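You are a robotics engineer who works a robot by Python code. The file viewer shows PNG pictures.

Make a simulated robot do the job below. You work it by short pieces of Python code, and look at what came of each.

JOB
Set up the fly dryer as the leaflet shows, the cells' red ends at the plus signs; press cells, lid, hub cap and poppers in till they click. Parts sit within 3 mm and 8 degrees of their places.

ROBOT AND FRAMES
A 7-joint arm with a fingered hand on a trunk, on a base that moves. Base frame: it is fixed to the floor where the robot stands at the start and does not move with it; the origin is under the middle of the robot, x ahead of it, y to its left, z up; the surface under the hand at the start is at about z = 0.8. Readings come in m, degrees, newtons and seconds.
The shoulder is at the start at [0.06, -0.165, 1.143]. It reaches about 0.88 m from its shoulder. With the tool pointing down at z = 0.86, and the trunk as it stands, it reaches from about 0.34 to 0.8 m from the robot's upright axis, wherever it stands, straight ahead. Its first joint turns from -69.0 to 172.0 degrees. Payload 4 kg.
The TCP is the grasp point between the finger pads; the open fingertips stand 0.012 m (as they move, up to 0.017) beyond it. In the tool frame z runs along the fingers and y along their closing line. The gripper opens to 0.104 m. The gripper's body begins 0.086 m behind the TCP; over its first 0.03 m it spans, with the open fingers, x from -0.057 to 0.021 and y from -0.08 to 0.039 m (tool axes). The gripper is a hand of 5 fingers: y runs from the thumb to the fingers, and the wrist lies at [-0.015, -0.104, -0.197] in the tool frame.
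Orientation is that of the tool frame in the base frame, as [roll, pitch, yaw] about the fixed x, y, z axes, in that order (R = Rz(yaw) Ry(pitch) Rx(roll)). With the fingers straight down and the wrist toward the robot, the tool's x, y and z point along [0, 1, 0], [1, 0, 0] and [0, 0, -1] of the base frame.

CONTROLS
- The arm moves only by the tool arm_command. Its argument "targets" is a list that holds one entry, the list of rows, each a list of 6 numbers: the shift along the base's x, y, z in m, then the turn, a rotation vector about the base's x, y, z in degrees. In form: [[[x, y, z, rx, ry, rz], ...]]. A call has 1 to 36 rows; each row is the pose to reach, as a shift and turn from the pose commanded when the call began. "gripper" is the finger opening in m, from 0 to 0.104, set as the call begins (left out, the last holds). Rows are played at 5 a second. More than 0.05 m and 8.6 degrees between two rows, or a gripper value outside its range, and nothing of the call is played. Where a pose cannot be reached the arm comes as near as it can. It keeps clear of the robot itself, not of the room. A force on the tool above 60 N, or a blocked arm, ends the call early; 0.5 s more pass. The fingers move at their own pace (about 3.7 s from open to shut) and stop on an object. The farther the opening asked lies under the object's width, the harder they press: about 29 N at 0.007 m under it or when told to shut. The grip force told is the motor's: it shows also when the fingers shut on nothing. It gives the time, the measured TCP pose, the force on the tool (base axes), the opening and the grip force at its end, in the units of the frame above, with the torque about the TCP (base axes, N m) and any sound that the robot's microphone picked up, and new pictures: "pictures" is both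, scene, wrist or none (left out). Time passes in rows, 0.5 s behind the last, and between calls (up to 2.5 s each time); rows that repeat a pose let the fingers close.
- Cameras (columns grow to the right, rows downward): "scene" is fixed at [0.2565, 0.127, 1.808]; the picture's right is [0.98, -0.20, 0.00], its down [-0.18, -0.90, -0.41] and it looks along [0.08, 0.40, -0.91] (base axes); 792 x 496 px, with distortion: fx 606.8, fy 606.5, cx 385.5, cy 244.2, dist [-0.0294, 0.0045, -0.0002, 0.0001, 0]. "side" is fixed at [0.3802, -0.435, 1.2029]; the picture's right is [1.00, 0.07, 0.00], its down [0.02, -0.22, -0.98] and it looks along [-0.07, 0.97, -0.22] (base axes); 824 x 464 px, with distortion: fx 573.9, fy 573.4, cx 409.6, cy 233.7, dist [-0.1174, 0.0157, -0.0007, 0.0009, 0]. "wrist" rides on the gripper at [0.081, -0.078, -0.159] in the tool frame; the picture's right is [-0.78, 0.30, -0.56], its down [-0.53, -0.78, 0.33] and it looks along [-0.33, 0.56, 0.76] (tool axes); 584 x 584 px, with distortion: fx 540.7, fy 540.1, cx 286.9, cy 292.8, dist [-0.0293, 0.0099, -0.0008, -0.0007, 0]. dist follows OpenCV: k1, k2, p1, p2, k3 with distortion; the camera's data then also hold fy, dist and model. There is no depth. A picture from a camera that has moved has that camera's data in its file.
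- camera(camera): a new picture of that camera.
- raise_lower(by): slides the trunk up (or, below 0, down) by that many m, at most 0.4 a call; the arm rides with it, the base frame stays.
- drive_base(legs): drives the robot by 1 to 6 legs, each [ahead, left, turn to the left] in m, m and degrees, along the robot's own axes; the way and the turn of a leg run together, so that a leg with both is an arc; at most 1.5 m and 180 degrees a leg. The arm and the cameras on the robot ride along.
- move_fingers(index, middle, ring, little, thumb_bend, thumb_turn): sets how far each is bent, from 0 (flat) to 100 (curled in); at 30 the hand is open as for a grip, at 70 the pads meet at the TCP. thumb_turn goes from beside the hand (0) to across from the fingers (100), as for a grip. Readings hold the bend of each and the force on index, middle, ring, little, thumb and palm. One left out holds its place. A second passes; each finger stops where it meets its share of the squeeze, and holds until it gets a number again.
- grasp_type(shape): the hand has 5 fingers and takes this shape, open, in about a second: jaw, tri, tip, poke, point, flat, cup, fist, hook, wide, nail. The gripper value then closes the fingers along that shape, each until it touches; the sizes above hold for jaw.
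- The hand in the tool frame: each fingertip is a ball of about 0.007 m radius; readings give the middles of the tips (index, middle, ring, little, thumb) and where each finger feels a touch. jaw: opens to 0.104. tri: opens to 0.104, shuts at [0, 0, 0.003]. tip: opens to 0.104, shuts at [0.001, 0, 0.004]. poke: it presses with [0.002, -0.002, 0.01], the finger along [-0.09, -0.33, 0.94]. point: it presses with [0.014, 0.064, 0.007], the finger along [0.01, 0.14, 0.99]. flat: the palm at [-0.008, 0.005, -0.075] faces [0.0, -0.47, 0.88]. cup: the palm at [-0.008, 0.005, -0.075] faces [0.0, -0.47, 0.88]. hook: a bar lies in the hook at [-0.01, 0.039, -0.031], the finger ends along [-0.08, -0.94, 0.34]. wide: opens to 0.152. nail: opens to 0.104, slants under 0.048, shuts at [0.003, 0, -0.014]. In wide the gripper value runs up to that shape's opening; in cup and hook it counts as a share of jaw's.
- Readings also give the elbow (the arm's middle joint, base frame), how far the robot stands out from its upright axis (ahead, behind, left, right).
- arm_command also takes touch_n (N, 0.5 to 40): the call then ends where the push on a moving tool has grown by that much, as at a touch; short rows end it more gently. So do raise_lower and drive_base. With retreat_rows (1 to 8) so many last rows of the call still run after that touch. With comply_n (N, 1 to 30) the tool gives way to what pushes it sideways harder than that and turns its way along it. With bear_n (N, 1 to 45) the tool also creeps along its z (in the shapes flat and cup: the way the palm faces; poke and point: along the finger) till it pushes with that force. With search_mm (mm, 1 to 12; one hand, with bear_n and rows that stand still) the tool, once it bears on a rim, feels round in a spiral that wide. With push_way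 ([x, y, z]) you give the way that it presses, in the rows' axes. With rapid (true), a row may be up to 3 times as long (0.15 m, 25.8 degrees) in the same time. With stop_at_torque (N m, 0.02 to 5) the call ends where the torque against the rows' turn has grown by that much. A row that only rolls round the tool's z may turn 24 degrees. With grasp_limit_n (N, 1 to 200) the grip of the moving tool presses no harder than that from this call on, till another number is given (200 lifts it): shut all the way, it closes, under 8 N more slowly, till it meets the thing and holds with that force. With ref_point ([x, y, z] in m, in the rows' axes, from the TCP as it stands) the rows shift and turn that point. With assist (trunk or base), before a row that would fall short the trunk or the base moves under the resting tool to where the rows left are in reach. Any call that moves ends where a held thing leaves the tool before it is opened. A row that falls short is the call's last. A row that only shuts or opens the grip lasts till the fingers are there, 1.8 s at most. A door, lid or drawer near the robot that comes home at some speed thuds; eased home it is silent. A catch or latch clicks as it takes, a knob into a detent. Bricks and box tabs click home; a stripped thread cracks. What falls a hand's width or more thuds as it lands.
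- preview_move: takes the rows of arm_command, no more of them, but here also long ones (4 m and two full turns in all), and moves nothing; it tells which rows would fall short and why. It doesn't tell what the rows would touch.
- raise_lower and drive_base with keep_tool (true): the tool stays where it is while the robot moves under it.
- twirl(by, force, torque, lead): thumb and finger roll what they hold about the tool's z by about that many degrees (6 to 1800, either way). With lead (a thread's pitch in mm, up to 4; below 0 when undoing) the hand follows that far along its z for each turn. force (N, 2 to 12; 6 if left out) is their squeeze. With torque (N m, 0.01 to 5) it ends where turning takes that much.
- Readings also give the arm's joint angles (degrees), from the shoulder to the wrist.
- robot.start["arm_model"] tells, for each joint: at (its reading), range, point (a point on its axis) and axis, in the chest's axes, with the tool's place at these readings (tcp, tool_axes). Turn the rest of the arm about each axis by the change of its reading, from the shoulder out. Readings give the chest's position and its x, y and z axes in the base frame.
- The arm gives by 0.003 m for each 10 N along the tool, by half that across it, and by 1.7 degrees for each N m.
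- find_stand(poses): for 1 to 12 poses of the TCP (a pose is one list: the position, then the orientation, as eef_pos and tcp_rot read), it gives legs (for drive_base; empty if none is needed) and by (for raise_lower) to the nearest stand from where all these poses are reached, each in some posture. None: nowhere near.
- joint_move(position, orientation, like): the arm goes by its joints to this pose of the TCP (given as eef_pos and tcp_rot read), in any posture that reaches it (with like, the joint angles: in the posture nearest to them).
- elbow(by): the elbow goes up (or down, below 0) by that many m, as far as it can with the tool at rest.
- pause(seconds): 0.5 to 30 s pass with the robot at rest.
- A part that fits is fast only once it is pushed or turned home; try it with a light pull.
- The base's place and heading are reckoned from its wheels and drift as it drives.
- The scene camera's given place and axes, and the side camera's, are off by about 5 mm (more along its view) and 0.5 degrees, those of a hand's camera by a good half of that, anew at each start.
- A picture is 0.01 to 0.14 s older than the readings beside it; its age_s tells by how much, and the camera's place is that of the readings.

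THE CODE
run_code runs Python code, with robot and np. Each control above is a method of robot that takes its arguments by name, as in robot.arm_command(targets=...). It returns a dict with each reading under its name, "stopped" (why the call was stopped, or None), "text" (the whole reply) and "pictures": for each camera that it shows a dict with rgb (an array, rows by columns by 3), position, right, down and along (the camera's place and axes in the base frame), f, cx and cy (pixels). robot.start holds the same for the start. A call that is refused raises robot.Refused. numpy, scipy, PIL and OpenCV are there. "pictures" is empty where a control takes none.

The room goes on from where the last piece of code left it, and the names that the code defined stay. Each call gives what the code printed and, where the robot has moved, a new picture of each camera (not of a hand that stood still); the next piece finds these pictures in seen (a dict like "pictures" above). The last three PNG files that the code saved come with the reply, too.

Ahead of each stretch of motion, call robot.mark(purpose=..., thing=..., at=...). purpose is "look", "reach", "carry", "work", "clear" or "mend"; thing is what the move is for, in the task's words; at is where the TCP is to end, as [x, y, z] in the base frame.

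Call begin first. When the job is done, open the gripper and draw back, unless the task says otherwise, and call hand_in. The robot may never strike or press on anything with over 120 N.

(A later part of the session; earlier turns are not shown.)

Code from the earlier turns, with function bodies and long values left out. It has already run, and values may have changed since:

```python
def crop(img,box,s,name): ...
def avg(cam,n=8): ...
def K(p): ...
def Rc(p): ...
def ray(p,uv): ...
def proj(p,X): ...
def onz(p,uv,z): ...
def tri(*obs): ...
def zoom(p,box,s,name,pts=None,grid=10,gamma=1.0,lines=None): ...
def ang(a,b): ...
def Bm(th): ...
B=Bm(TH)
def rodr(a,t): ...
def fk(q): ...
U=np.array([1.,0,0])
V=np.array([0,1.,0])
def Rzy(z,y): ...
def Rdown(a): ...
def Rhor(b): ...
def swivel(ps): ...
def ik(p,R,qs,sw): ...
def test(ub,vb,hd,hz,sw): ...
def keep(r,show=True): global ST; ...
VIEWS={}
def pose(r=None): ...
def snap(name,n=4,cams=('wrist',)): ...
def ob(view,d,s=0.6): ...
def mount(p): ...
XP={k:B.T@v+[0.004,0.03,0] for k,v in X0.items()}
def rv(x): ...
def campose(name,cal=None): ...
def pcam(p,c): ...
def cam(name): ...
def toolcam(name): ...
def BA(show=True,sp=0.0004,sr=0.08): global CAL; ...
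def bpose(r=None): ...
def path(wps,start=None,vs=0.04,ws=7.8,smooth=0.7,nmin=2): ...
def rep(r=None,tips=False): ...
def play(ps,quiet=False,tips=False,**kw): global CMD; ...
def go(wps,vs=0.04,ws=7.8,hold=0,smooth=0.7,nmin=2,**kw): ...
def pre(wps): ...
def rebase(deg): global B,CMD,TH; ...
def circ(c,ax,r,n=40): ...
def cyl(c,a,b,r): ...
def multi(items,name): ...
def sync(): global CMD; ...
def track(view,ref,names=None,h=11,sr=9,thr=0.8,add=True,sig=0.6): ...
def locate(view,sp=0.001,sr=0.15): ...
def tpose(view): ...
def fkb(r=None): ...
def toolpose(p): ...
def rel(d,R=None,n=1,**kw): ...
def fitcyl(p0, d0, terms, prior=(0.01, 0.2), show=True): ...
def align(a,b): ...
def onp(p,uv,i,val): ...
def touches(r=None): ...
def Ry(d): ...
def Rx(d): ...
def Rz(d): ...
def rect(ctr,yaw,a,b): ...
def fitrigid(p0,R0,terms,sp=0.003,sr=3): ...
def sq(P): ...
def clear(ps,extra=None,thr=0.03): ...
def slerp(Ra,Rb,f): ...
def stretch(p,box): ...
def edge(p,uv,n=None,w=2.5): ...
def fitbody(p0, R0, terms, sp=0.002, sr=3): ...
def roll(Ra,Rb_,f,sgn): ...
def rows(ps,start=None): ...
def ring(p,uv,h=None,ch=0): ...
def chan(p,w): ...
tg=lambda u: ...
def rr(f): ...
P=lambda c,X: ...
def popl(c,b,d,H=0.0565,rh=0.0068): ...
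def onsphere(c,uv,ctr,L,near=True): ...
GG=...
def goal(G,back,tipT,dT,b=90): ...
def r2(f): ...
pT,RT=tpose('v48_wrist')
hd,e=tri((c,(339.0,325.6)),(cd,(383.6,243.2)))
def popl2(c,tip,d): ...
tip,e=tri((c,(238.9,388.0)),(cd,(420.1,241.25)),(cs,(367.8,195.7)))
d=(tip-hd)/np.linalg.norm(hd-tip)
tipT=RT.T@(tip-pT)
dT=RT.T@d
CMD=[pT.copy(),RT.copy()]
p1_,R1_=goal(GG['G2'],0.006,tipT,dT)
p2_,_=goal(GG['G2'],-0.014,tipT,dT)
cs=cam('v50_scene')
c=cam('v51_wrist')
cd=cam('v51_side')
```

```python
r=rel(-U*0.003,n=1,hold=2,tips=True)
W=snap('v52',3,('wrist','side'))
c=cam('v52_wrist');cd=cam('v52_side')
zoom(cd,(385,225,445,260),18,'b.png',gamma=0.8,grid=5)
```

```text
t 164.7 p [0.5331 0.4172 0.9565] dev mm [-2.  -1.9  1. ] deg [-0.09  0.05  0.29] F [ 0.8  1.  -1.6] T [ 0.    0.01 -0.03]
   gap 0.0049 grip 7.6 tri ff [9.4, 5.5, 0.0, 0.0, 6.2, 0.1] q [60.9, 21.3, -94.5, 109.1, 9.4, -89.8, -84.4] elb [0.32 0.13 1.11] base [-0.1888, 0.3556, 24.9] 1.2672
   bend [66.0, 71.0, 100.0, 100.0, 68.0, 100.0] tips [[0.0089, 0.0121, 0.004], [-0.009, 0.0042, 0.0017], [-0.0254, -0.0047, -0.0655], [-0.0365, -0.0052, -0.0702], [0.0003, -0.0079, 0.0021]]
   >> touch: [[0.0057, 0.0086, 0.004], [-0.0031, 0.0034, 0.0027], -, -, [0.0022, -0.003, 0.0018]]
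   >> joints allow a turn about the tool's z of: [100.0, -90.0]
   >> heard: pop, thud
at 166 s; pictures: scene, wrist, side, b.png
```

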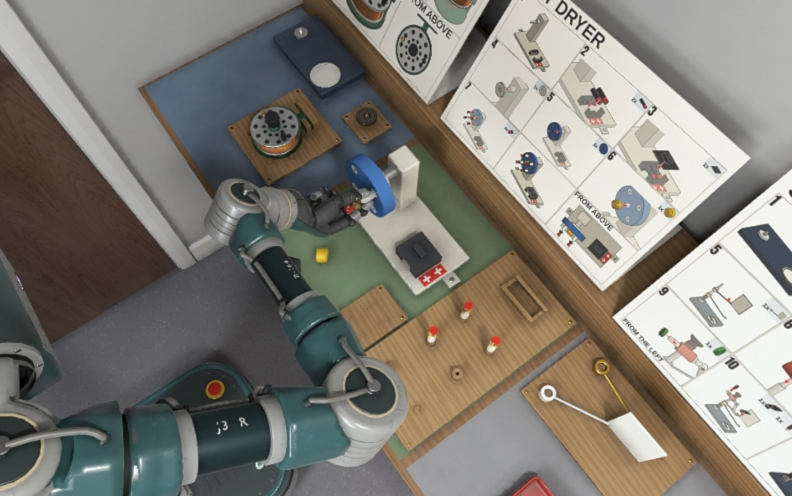

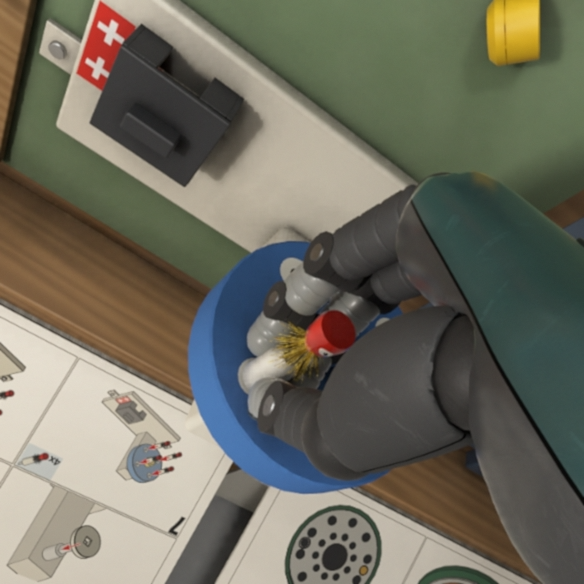

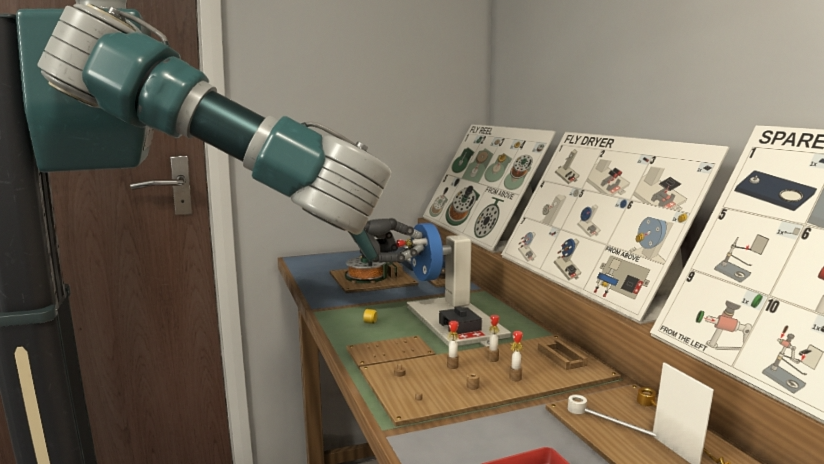

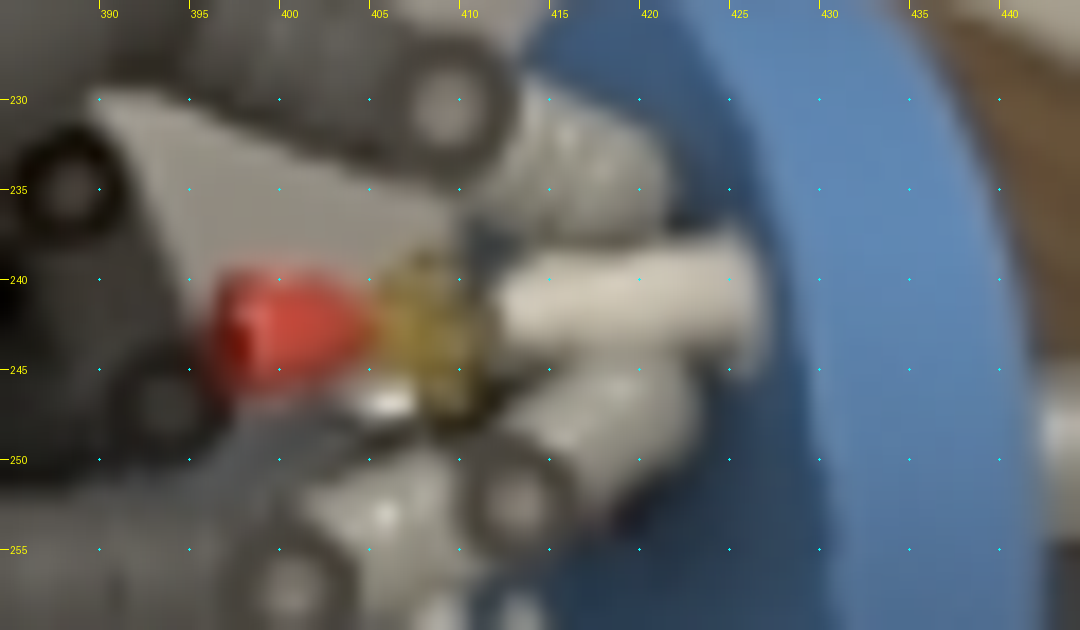

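```python
W=snap('v53',5,('wrist','side','scene'))
c=cam('v53_wrist');cd=cam('v53_side');cs=cam('v53_scene')
multi([(c,(465,0,565,85),6),(cd,(350,300,390,334),15),(cs,(300,238,340,272),15)],'a.png') if False else None
zoom(c,(465,0,565,85),10,'a.png',gamma=0.9)
zoom(cd,(345,210,485,335),8,'b.png',gamma=0.9)
zoom(cs,(290,135,430,275),7,'c.png',gamma=0.9)
print([k for k in VIEWS][-60:])
```

```text
['v28_scene', 'v29_wrist', 'v29_side', 'v30_wrist', 'v30_side', 'v31_wrist', 'v31_side', 'v31_scene', 'v32_wrist', 'v32_side', 'v33_wrist', 'v33_side', 'v33_scene', 'v34_wrist', 'v34_side', 'v34_scene', 'v35_wrist', 'v35_side', 'v35_scene', 'v36_wrist', 'v37_wrist', 'v38_wrist', 'v38_side', 'v38_scene', 'v39_wrist', 'v39_side', 'v40_wrist', 'v40_side', 'v41_wrist', 'v41_side', 'v42_wrist', 'v42_side', 'v42_scene', 'v43_wrist', 'v43_side', 'v43_scene', 'v44_wrist', 'v44_side', 'v45_wrist', 'v45_side', 'v46_wrist', 'v46_side', 'v47_wrist', 'v47_side', 'v48_wrist', 'v48_side', 'v48_scene', 'v49_wrist', 'v49_side', 'v49_scene', 'v50_wrist', 'v50_side', 'v50_scene', 'v51_wrist', 'v51_side', 'v52_wrist', 'v52_side', 'v53_wrist', 'v53_side', 'v53_scene']
at 166 s; pictures: a.png, b.png, c.png
```

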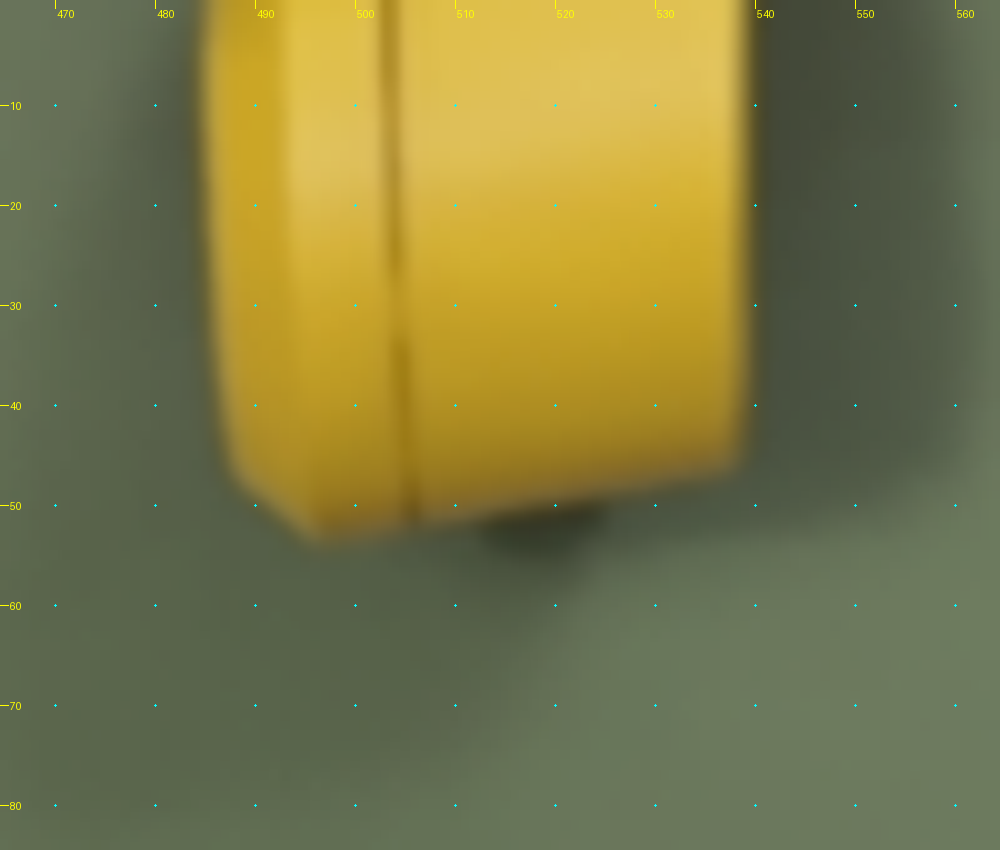

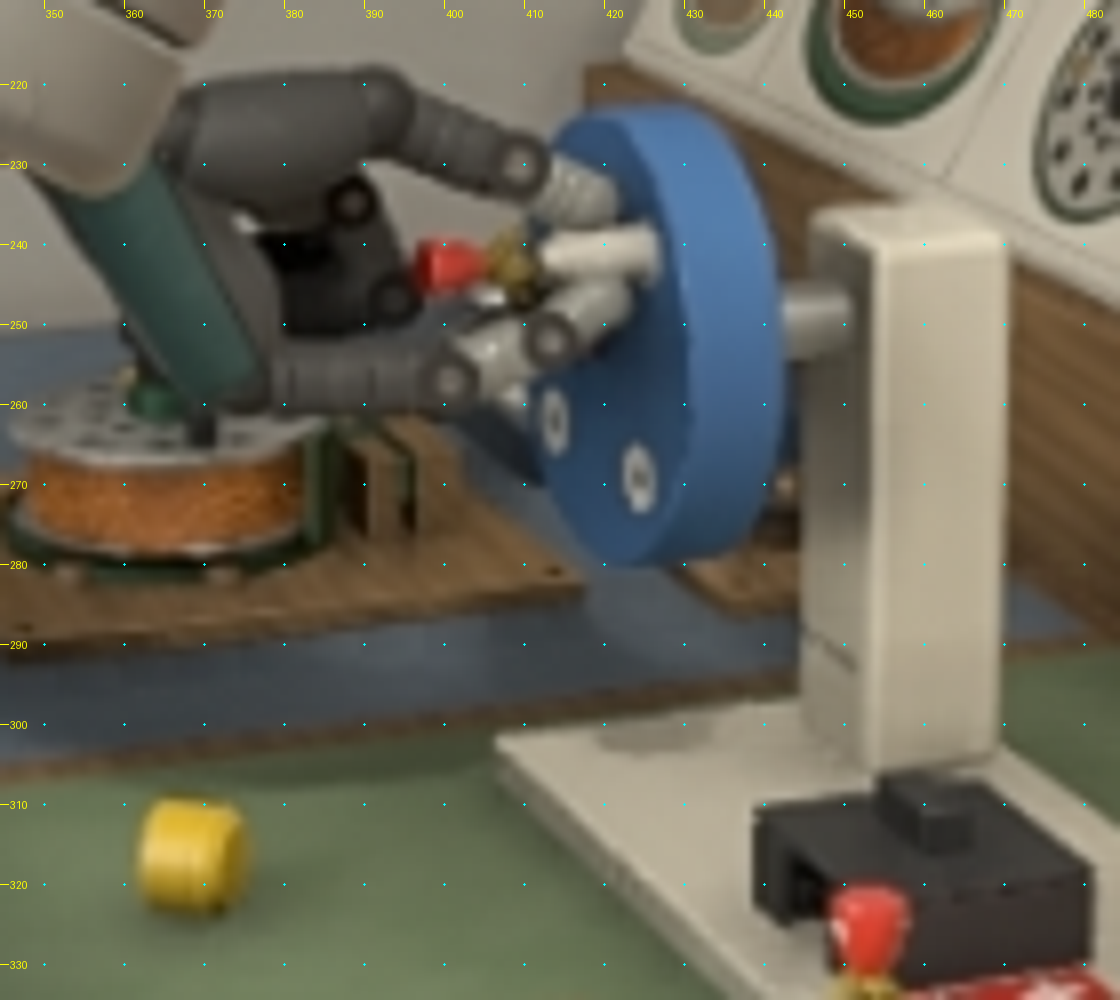

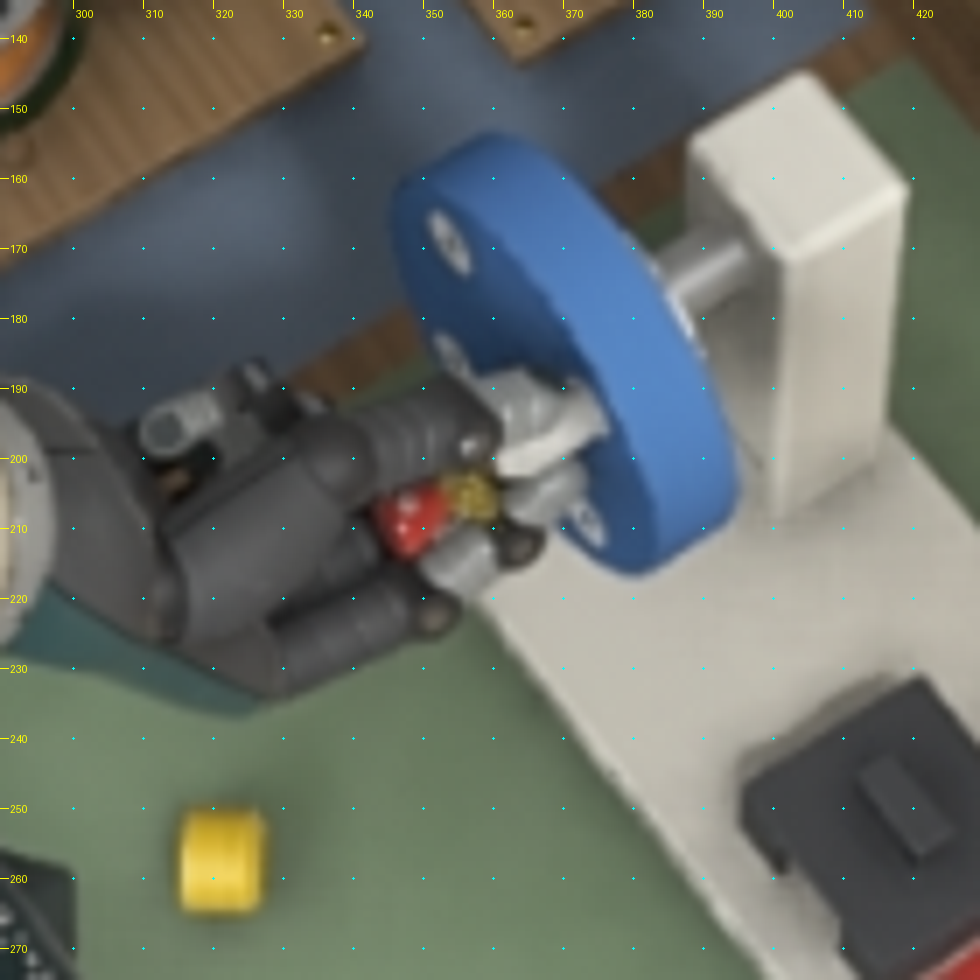

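```python
zoom(cam('v38_wrist'),(60,230,380,550),3,'a.png',gamma=0.8,grid=0)
zoom(cam('v36_wrist'),(160,250,400,490),4,'b.png',gamma=0.8,grid=0)
zoom(cam('v29_wrist'),(60,200,380,520),3,'c.png',gamma=0.8,grid=0)
for v in ['v36','v37','v38','v39','v40','v41']:
    print(v,tpose(v+'_wrist')[0],tpose(v+'_wrist')[1][:,0])
```

```text
v36 [0.6229 0.1233 0.8235] [-0.8666  0.499   0.0015]
v37 [0.6231 0.1231 0.8229] [-0.8668  0.4987  0.001 ]
v38 [0.4994 0.4449 0.9257] [ 0.005  -0.8656 -0.5008]
v39 [0.5409 0.4433 0.9259] [ 0.0135 -0.8649 -0.5017]
v40 [0.5425 0.4435 0.9255] [ 0.0136 -0.8632 -0.5047]
v41 [0.5441 0.4431 0.9255] [ 0.0127 -0.8625 -0.5059]
at 166 s; pictures: a.png, b.png, c.png
```

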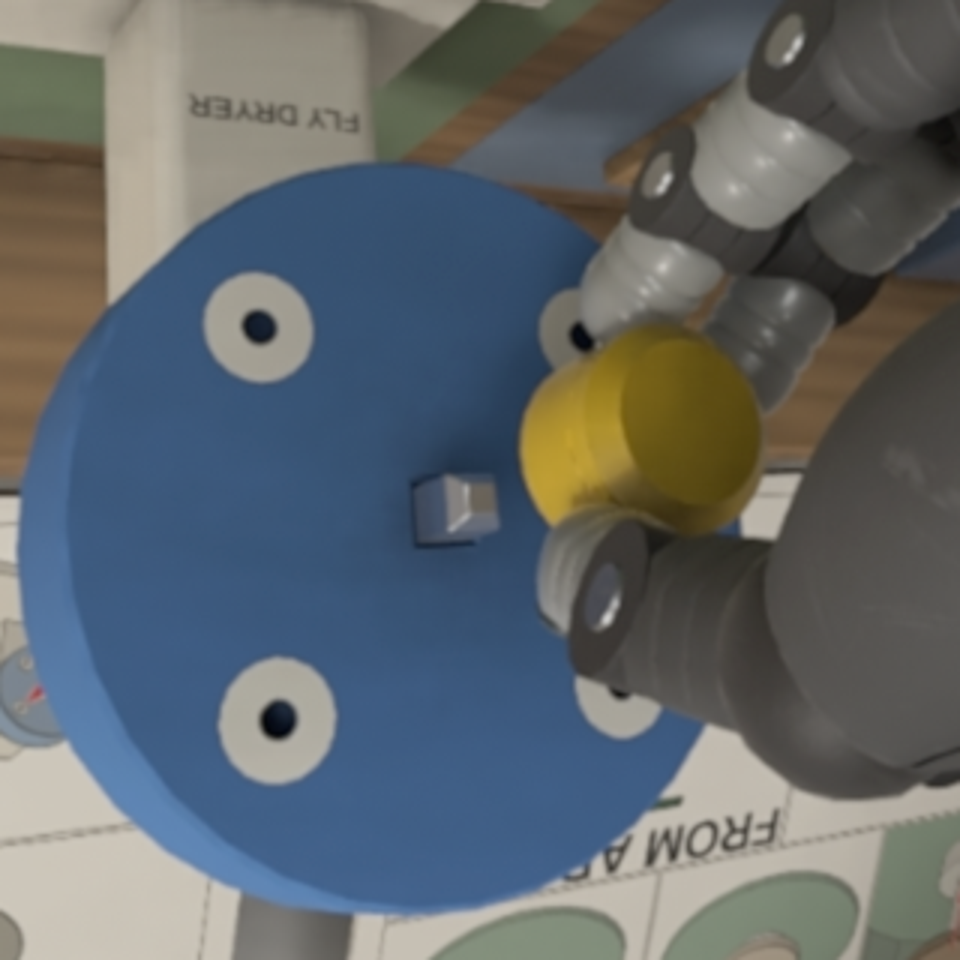

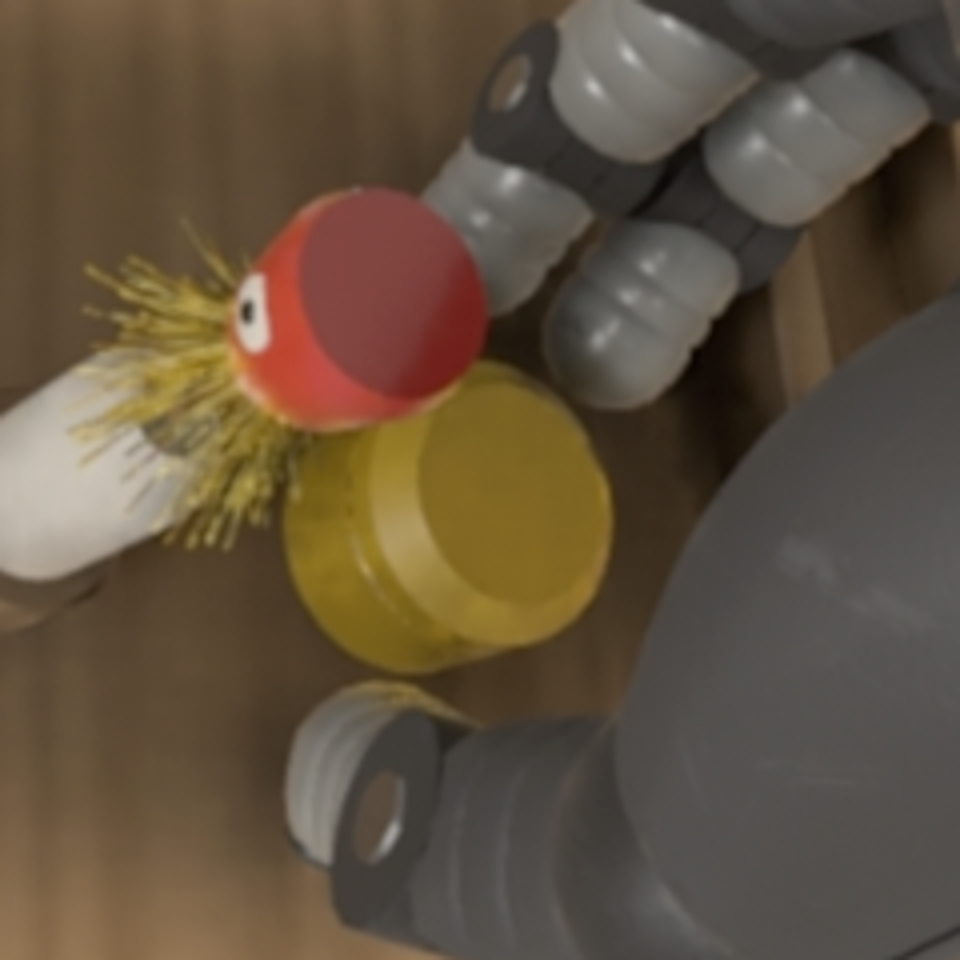

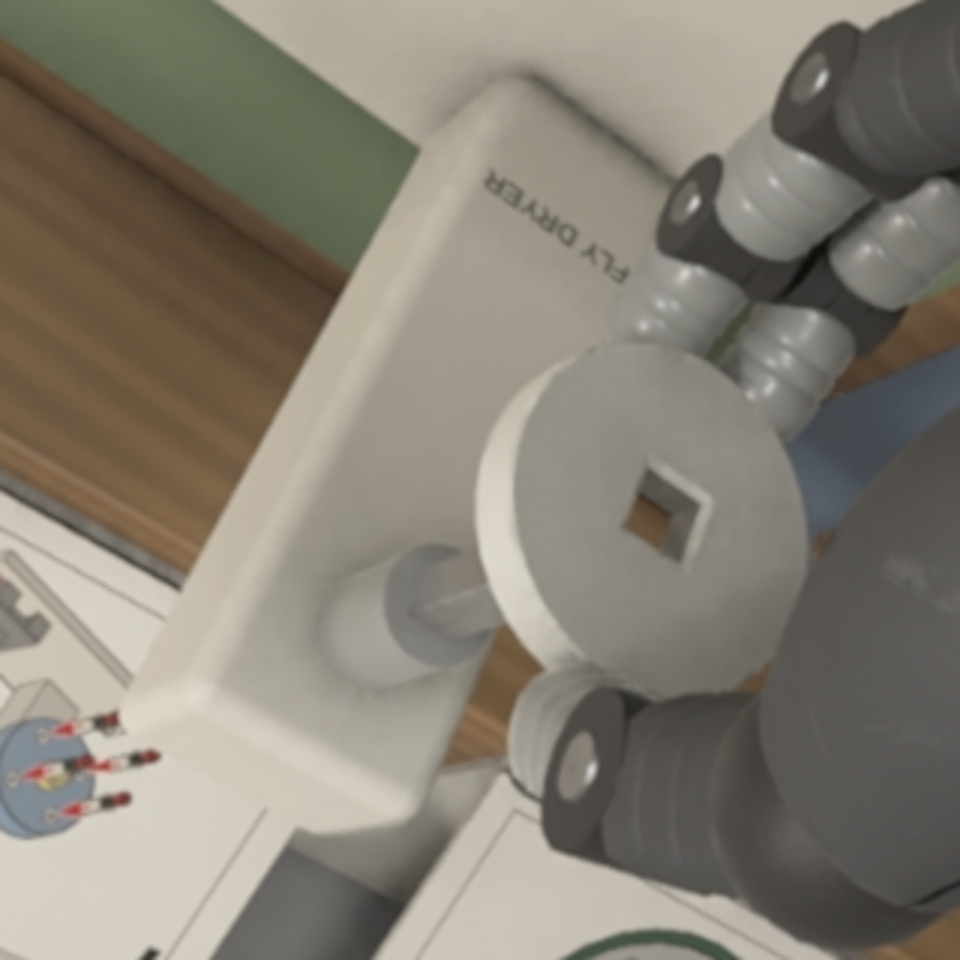

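```python
for v in ['v49','v50','v51','v53']:
    track(v+'_wrist','v48_wrist',names=['plus1','plus2','tabR'],h=9);locate(v+'_wrist');print(v,tpose(v+'_wrist')[0])
cd=cam('v53_side');cs=cam('v53_scene')
print(tri((cd,ring(cd,(424.3,269.3),6)),(cs,ring(cs,(373.4,208.5),5))))
print(onp(cs,ring(cs,(353.7,169),6),1,0.4708),onp(cd,ring(cd,(413.8,262),5),1,0.4708))
cd0=cam('v42_side');cs0=cam('v42_scene')
print(tri((cd0,ring(cd0,(427.3,269.3),6)),(cs0,ring(cs0,(376,206.5),5))),onp(cs0,ring(cs0,(356.5,167.5),6),1,0.4708))
```

```text
Traceback (most recent call last):
  File "code109", line 2, in <module>
    track(v+'_wrist','v48_wrist',names=['plus1','plus2','tabR'],h=9);locate(v+'_wrist');print(v,tpose(v+'_wrist')[0])
                                                                     ~~~~~~^^^^^^^^^^^^
  File "code18", line 27, in locate
    r=least_squares(f,np.zeros(6),x_scale=0.001,loss='soft_l1');f(r.x);print(view,'true-read',np.round(r.x*[1e3,1e3,1e3,57.3,57.3,57.3],2),'n',len(L),'rms %.2f'%np.sqrt(np.mean(r.fun[:-6]**2)))
  File "code18", line 26, in f
    CAL['views'][view]=d;c,R=campose(view);return np.r_[((pcam(VIEWS[view],(X-c)@R.T)-uv)/s[:,None]).ravel(),d/([sp]*3+[np.radians(sr)]*3)]
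                                                                            ~^~
ValueError: operands could not be broadcast together with shapes (0,) (3,)
at 166 s; pictures: none, as the robot has not moved
```

```python
c48=cam('v48_wrist')
zoom(c48,(15,45,115,125),10,'a.png',pts=[P(c48,XP[k]) for k in ['plus1','plus2','tabR']],grid=5)
ob('v48_wrist',{k:P(c48,XP[k]) for k in ['plus1','plus2','tabR']},0.6)
for v in ['v49','v50','v51','v53']:
    track(v+'_wrist','v48_wrist',names=['plus1','plus2','tabR'],h=9);locate(v+'_wrist');print(v,tpose(v+'_wrist')[0])
cd=cam('v53_side');cs=cam('v53_scene')
print(tri((cd,ring(cd,(424.3,269.3),6)),(cs,ring(cs,(373.4,208.5),5))))
print(onp(cs,ring(cs,(353.7,169),6),1,0.4708),onp(cd,ring(cd,(413.8,262),5),1,0.4708))
cd0=cam('v42_side');cs0=cam('v42_scene')
print(tri((cd0,ring(cd0,(427.3,269.3),6)),(cs0,ring(cs0,(376,206.5),5))),onp(cs0,ring(cs0,(356.5,167.5),6),1,0.4708))
```

```text
plus1 [-2.2 -1.6] 0.99; plus2 [-2.2 -1.8] 0.97; tabR [-2.  -1.7] 0.96; 
v49_wrist true-read [ 0.1   1.09 -0.01  0.04 -0.01  0.03] n 3 rms 0.20
v49 [0.5383 0.4203 0.955 ]
plus1 [-0.5 -0.2] 0.98; plus2 [-0.5  0. ] 0.98; tabR [-0.4 -0. ] 0.97; 
v50_wrist true-read [-0.03  0.16 -0.08  0.01  0.   -0.  ] n 3 rms 0.10
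v50 [0.5416 0.4195 0.9556]
plus1 [-1.1  1.1] 0.99; plus2 [-0.8  1.1] 0.99; tabR [-0.8  1. ] 0.96; 
v51_wrist true-read [-0.42  0.07 -0.38  0.02  0.02 -0.02] n 3 rms 0.14
v51 [0.5389 0.4189 0.9549]
plus1 [-1.1 -0.8] 0.99; plus2 [-1.2 -0.6] 0.98; tabR [-1.1 -0.7] 0.94; 
v53_wrist true-read [ 0.07  0.51 -0.09  0.03  0.    0.01] n 3 rms 0.12
v53 [0.5337 0.4188 0.9564]
(array([0.5485, 0.4114, 0.8991]), [0.5, 0.5])
[0.5509 0.4708 0.9507] [0.5494 0.4708 0.8973]
(array([0.5562, 0.4163, 0.8974]), [0.1, 0.1]) [0.5561 0.4708 0.9511]
at 166 s; pictures: a.png
```

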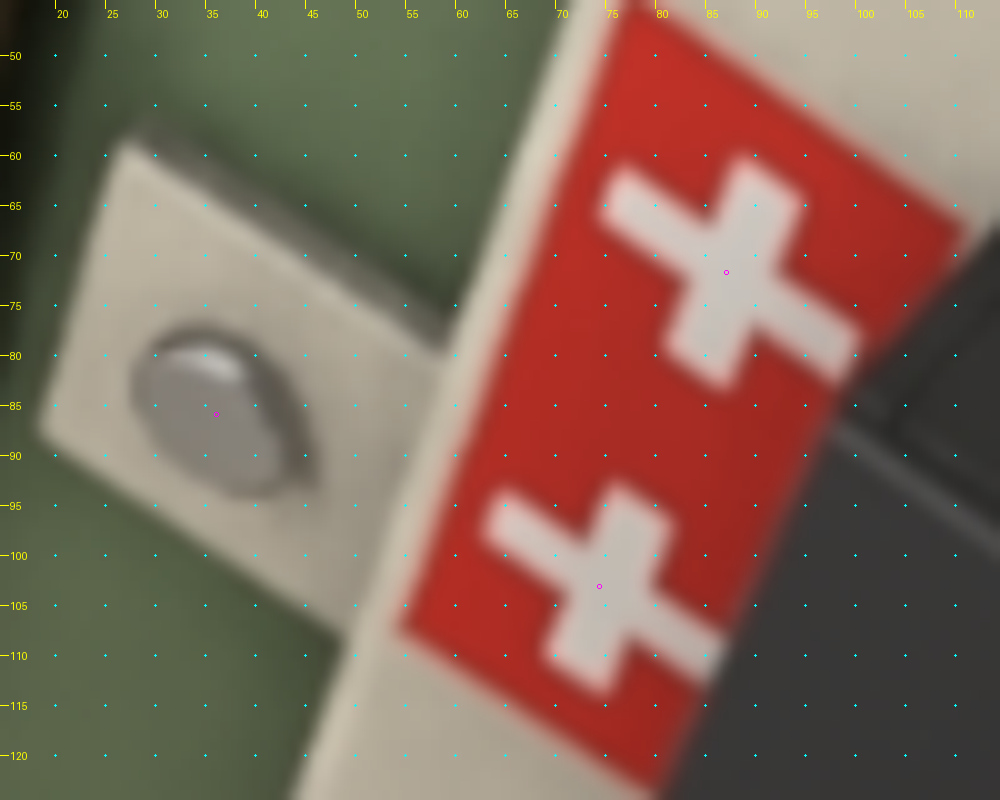

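```python
CMD=list(tpose('v53_wrist'))
tgt=np.array([0.5408,0.4195,0.9552])
robot.mark(purpose='mend',thing='wheel',at=(B@tgt).tolist())
r=go([(tgt,None,0.002)],hold=1,touch_n=4,tips=True)
W=snap('v54',4,('wrist','side','scene'))
track('v54_wrist','v48_wrist',names=['plus1','plus2','tabR'],h=9);locate('v54_wrist');print(tpose('v54_wrist')[0])
cd=cam('v54_side');cs=cam('v54_scene')
print(onp(cd,ring(cd,(427.3,269.3),6),1,0.4166),onp(cs,ring(cs,(356.5,167.5),6),1,0.4708))
zoom(cd,(345,210,485,335),8,'b.png',gamma=0.9)
```

```text
t 168.2 p [0.54   0.4186 0.9568] dev mm [-0.8 -0.9  1.6] deg [-0.16 -0.   -0.01] F [-1.9 -1.3  1.5] T [-0.02 -0.02 -0.01]
   gap 0.0046 grip 9.7 tri ff [8.8, 3.2, 0.0, 0.1, 6.9, 0.0] q [61.1, 20.9, -94.2, 107.7, 9.8, -89.0, -84.8] elb [0.32 0.13 1.11] base [-0.1888, 0.3556, 24.9] 1.2675
   bend [67.0, 71.0, 100.0, 100.0, 68.0, 100.0] tips [[0.0092, 0.0111, 0.0038], [-0.0092, 0.0044, 0.0026], [-0.0254, -0.0047, -0.0655], [-0.0365, -0.0052, -0.0702], [-0.0007, -0.0082, 0.0022]]
   >> touch: [[0.0073, 0.0085, 0.0041], [-0.0043, 0.0036, 0.0034], -, -, [0.0019, -0.0037, 0.0032]]
   >> joints allow a turn about the tool's z of: [120.0, -90.0]
plus1 [-1.1  0.2] 0.99; plus2 [-1.   0.5] 0.99; tabR [-1.2  0.2] 0.98; 
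v54_wrist true-read [-0.15  0.25 -0.33  0.04  0.02 -0.  ] n 3 rms 0.19
[0.5396 0.4199 0.9562]
[0.5556 0.4166 0.8977] [0.5565 0.4708 0.9515]
at 168 s; pictures: scene, wrist, side, b.png
```

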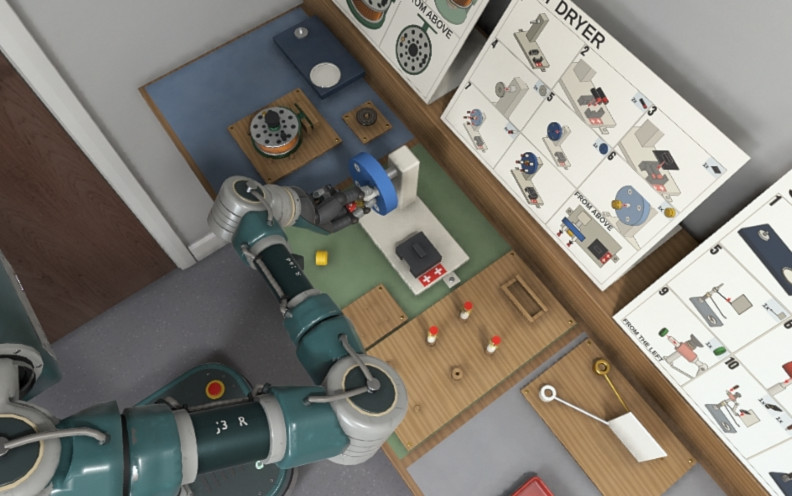

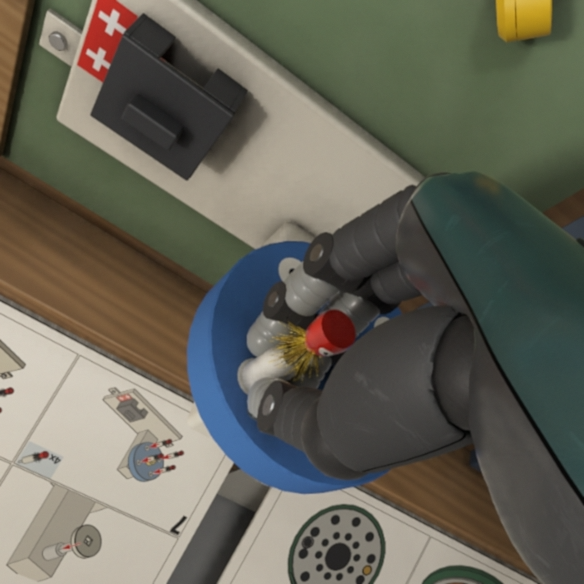

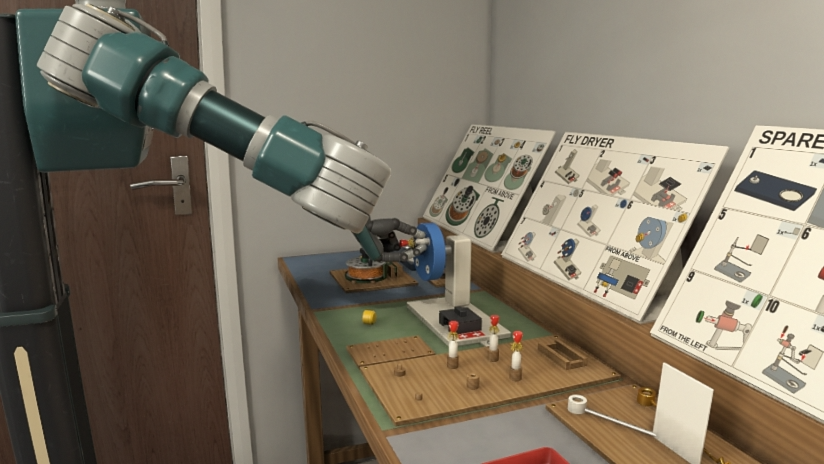

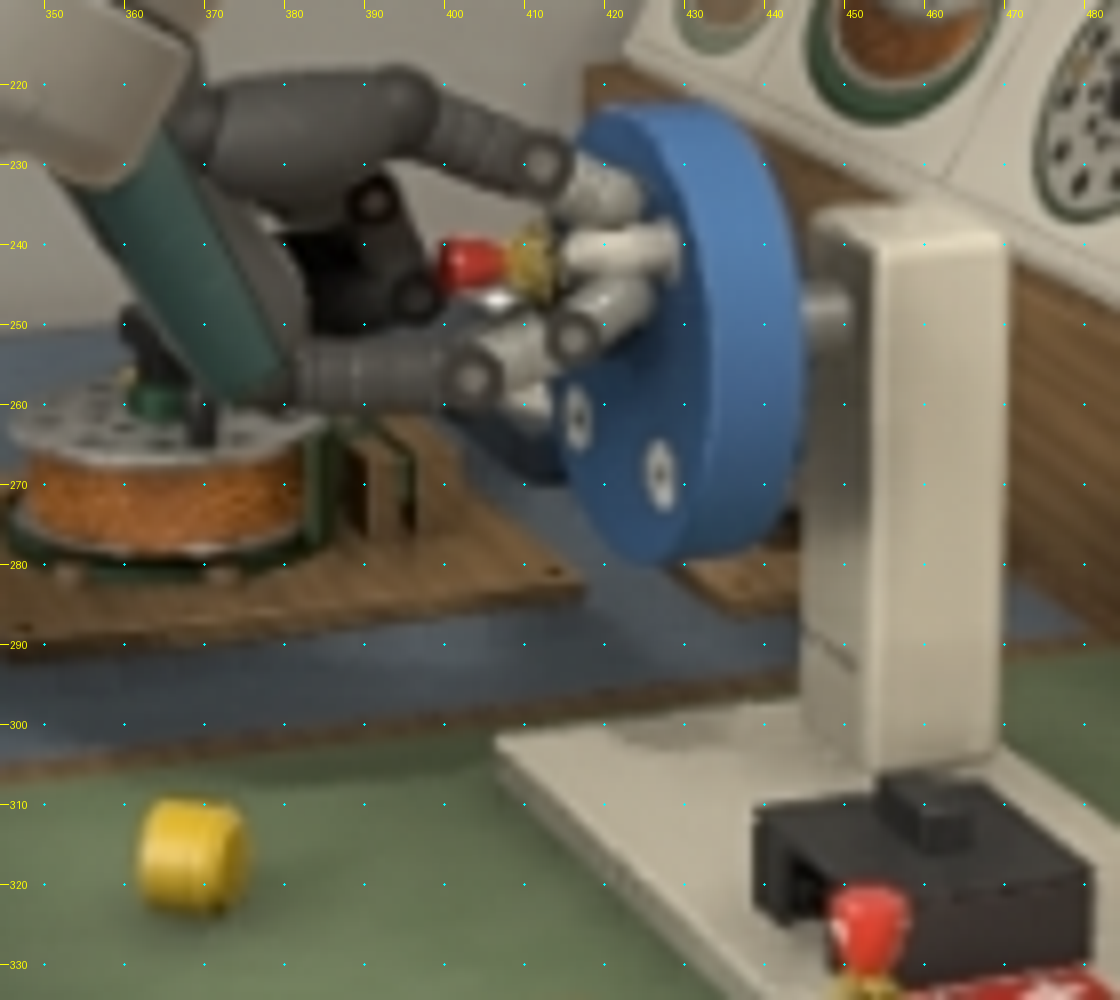

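```python
CMD=list(tpose('v54_wrist'))
tgt=np.array([0.472,0.418,0.954])
robot.mark(purpose='clear',thing='popper',at=(B@tgt).tolist())
r=rel(np.zeros(3),n=1,gripper=0.034)
r=go([(CMD[0]+[-0.012,-0.002,-0.002],None,0.008),(tgt,None,0.02)],tips=True)
W=snap('v55',5,('wrist','side','scene'))
c=cam('v55_wrist');cd=cam('v55_side');cs=cam('v55_scene')
zoom(cd,(345,210,485,335),8,'b.png',gamma=0.9)
```

```text
t 169.9 p [0.5408 0.4201 0.9543] dev mm [ 1.2  0.2 -1.9] deg [-0.   -0.03  0.11] F [-0.4 -0.7  0.3] T [-0.03 -0.01  0.  ]
   gap 0.0342 grip 0.1 tri ff [0.0, 0.0, 0.0, 0.0, 0.0, 0.1] q [61.1, 20.8, -94.2, 107.5, 9.7, -88.8, -84.8] elb [0.33 0.13 1.11] base [-0.1888, 0.3557, 24.9] 1.2676
   >> mean force: [-0.42, -0.55, 0.17]
   >> joints allow a turn about the tool's z of: [120.0, -90.0]
t 171.5 p [0.4746 0.4161 0.9528] dev mm [ 2.6 -1.9 -1.2] deg [-0.01 -0.13  0.11] F [ 0.7  0.  -0.5] T [-0.02  0.02 -0.01]
   gap 0.0342 grip 0.0 tri ff [0.0, 0.0, 0.1, 0.0, 0.0, 0.1] q [57.6, 21.6, -97.3, 117.9, 5.2, -98.1, -80.7] elb [0.31 0.13 1.09] base [-0.1888, 0.3556, 24.9] 1.2676
   bend [57.0, 57.0, 95.0, 96.0, 57.0, 100.0] tips [[0.0087, 0.025, 0.0035], [-0.0094, 0.0237, 0.0036], [-0.0253, -0.0072, -0.0553], [-0.0366, -0.0092, -0.0624], [0.0002, -0.0253, 0.0025]]
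   >> joints allow a turn about the tool's z of: [270.0, -80.0]
at 172 s; pictures: scene, wrist, side, b.png
```

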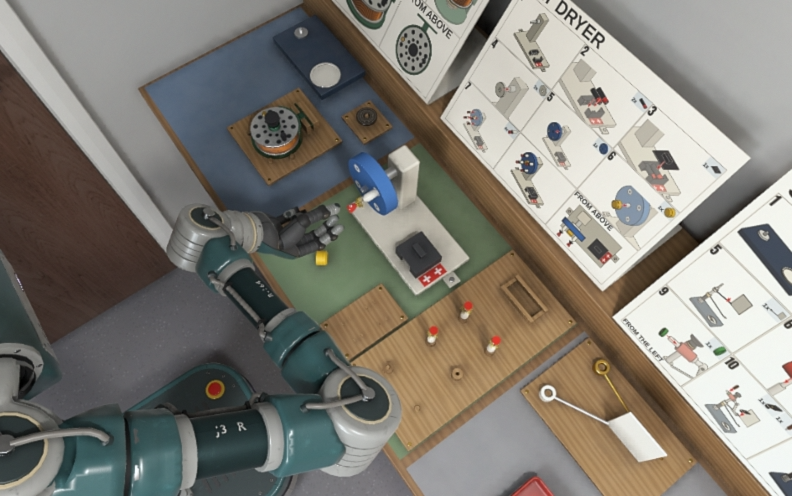

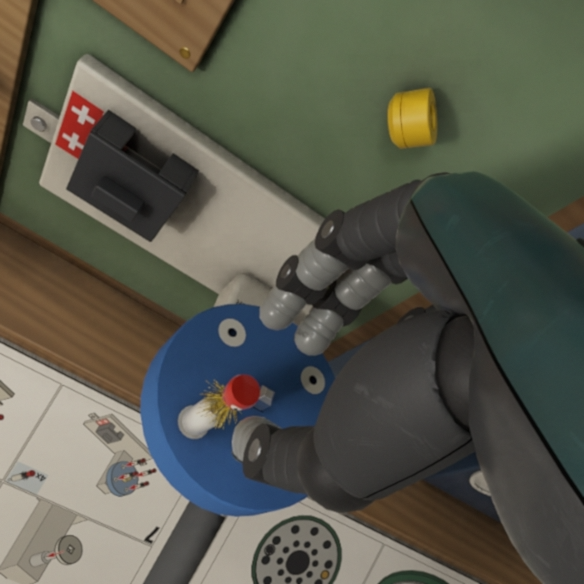

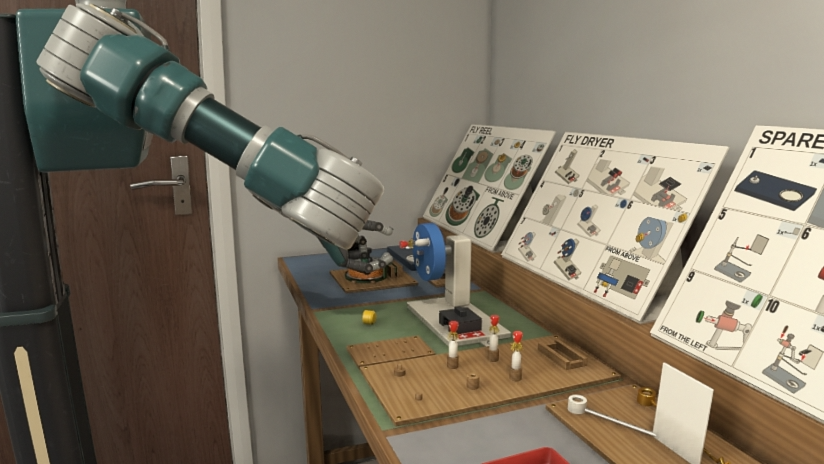

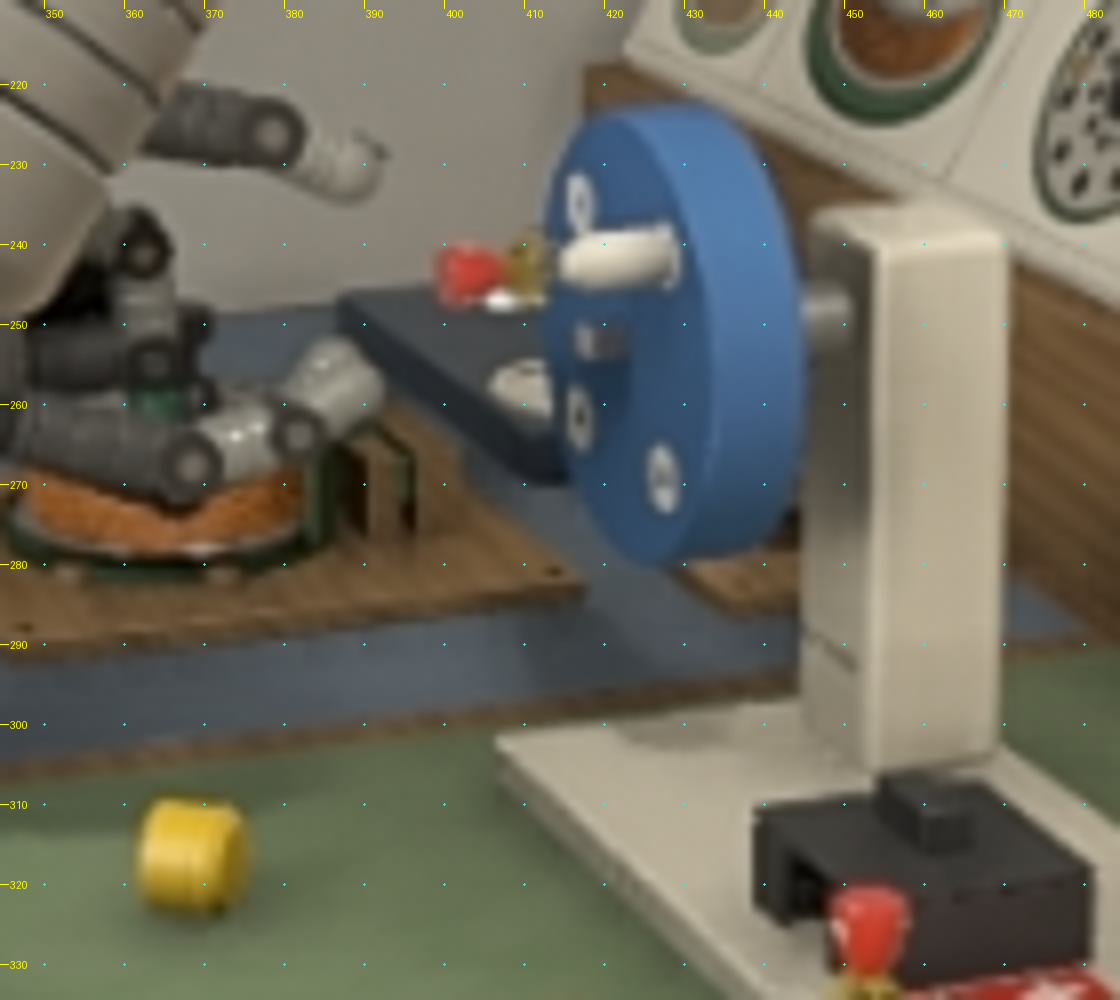

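```python
W=snap('v55',12,('wrist','side','scene'))
track('v55_wrist','v48_wrist',names=['plus1','plus2','tabR'],h=9)
c=cam('v55_wrist')
ob('v55_wrist',{'G4':ring(c,(231,332),26),'G3':ring(c,(313,380),24)},0.3)
locate('v55_wrist');print(tpose('v55_wrist')[0])
c=cam('v55_wrist');cd=cam('v55_side');cs=cam('v55_scene')
zoom(c,(375,80,450,155),14,'a.png',gamma=0.8,grid=5)
zoom(cd,(355,303,383,329),30,'b.png',gamma=0.9,grid=5)
zoom(cs,(308,245,336,271),30,'c.png',gamma=0.9,grid=5)
print(tri((c,(412.5,117.8)),(cd,(368.6,316.3)),(cs,(321.3,257.4))))
```

```text
plus1 [-0.7 -0.2] 0.98; plus2 [-0.4 -0.2] 0.97; tabR [-0.3 -0.1] 0.96; 
v55_wrist true-read [ 0.43  0.26 -0.34 -0.01  0.02 -0.03] n 5 rms 0.36
[0.4747 0.4168 0.9529]
(array([0.4426, 0.4259, 0.8144]), [0.2, 0.1, 0.2])
at 172 s; pictures: a.png, b.png, c.png
```

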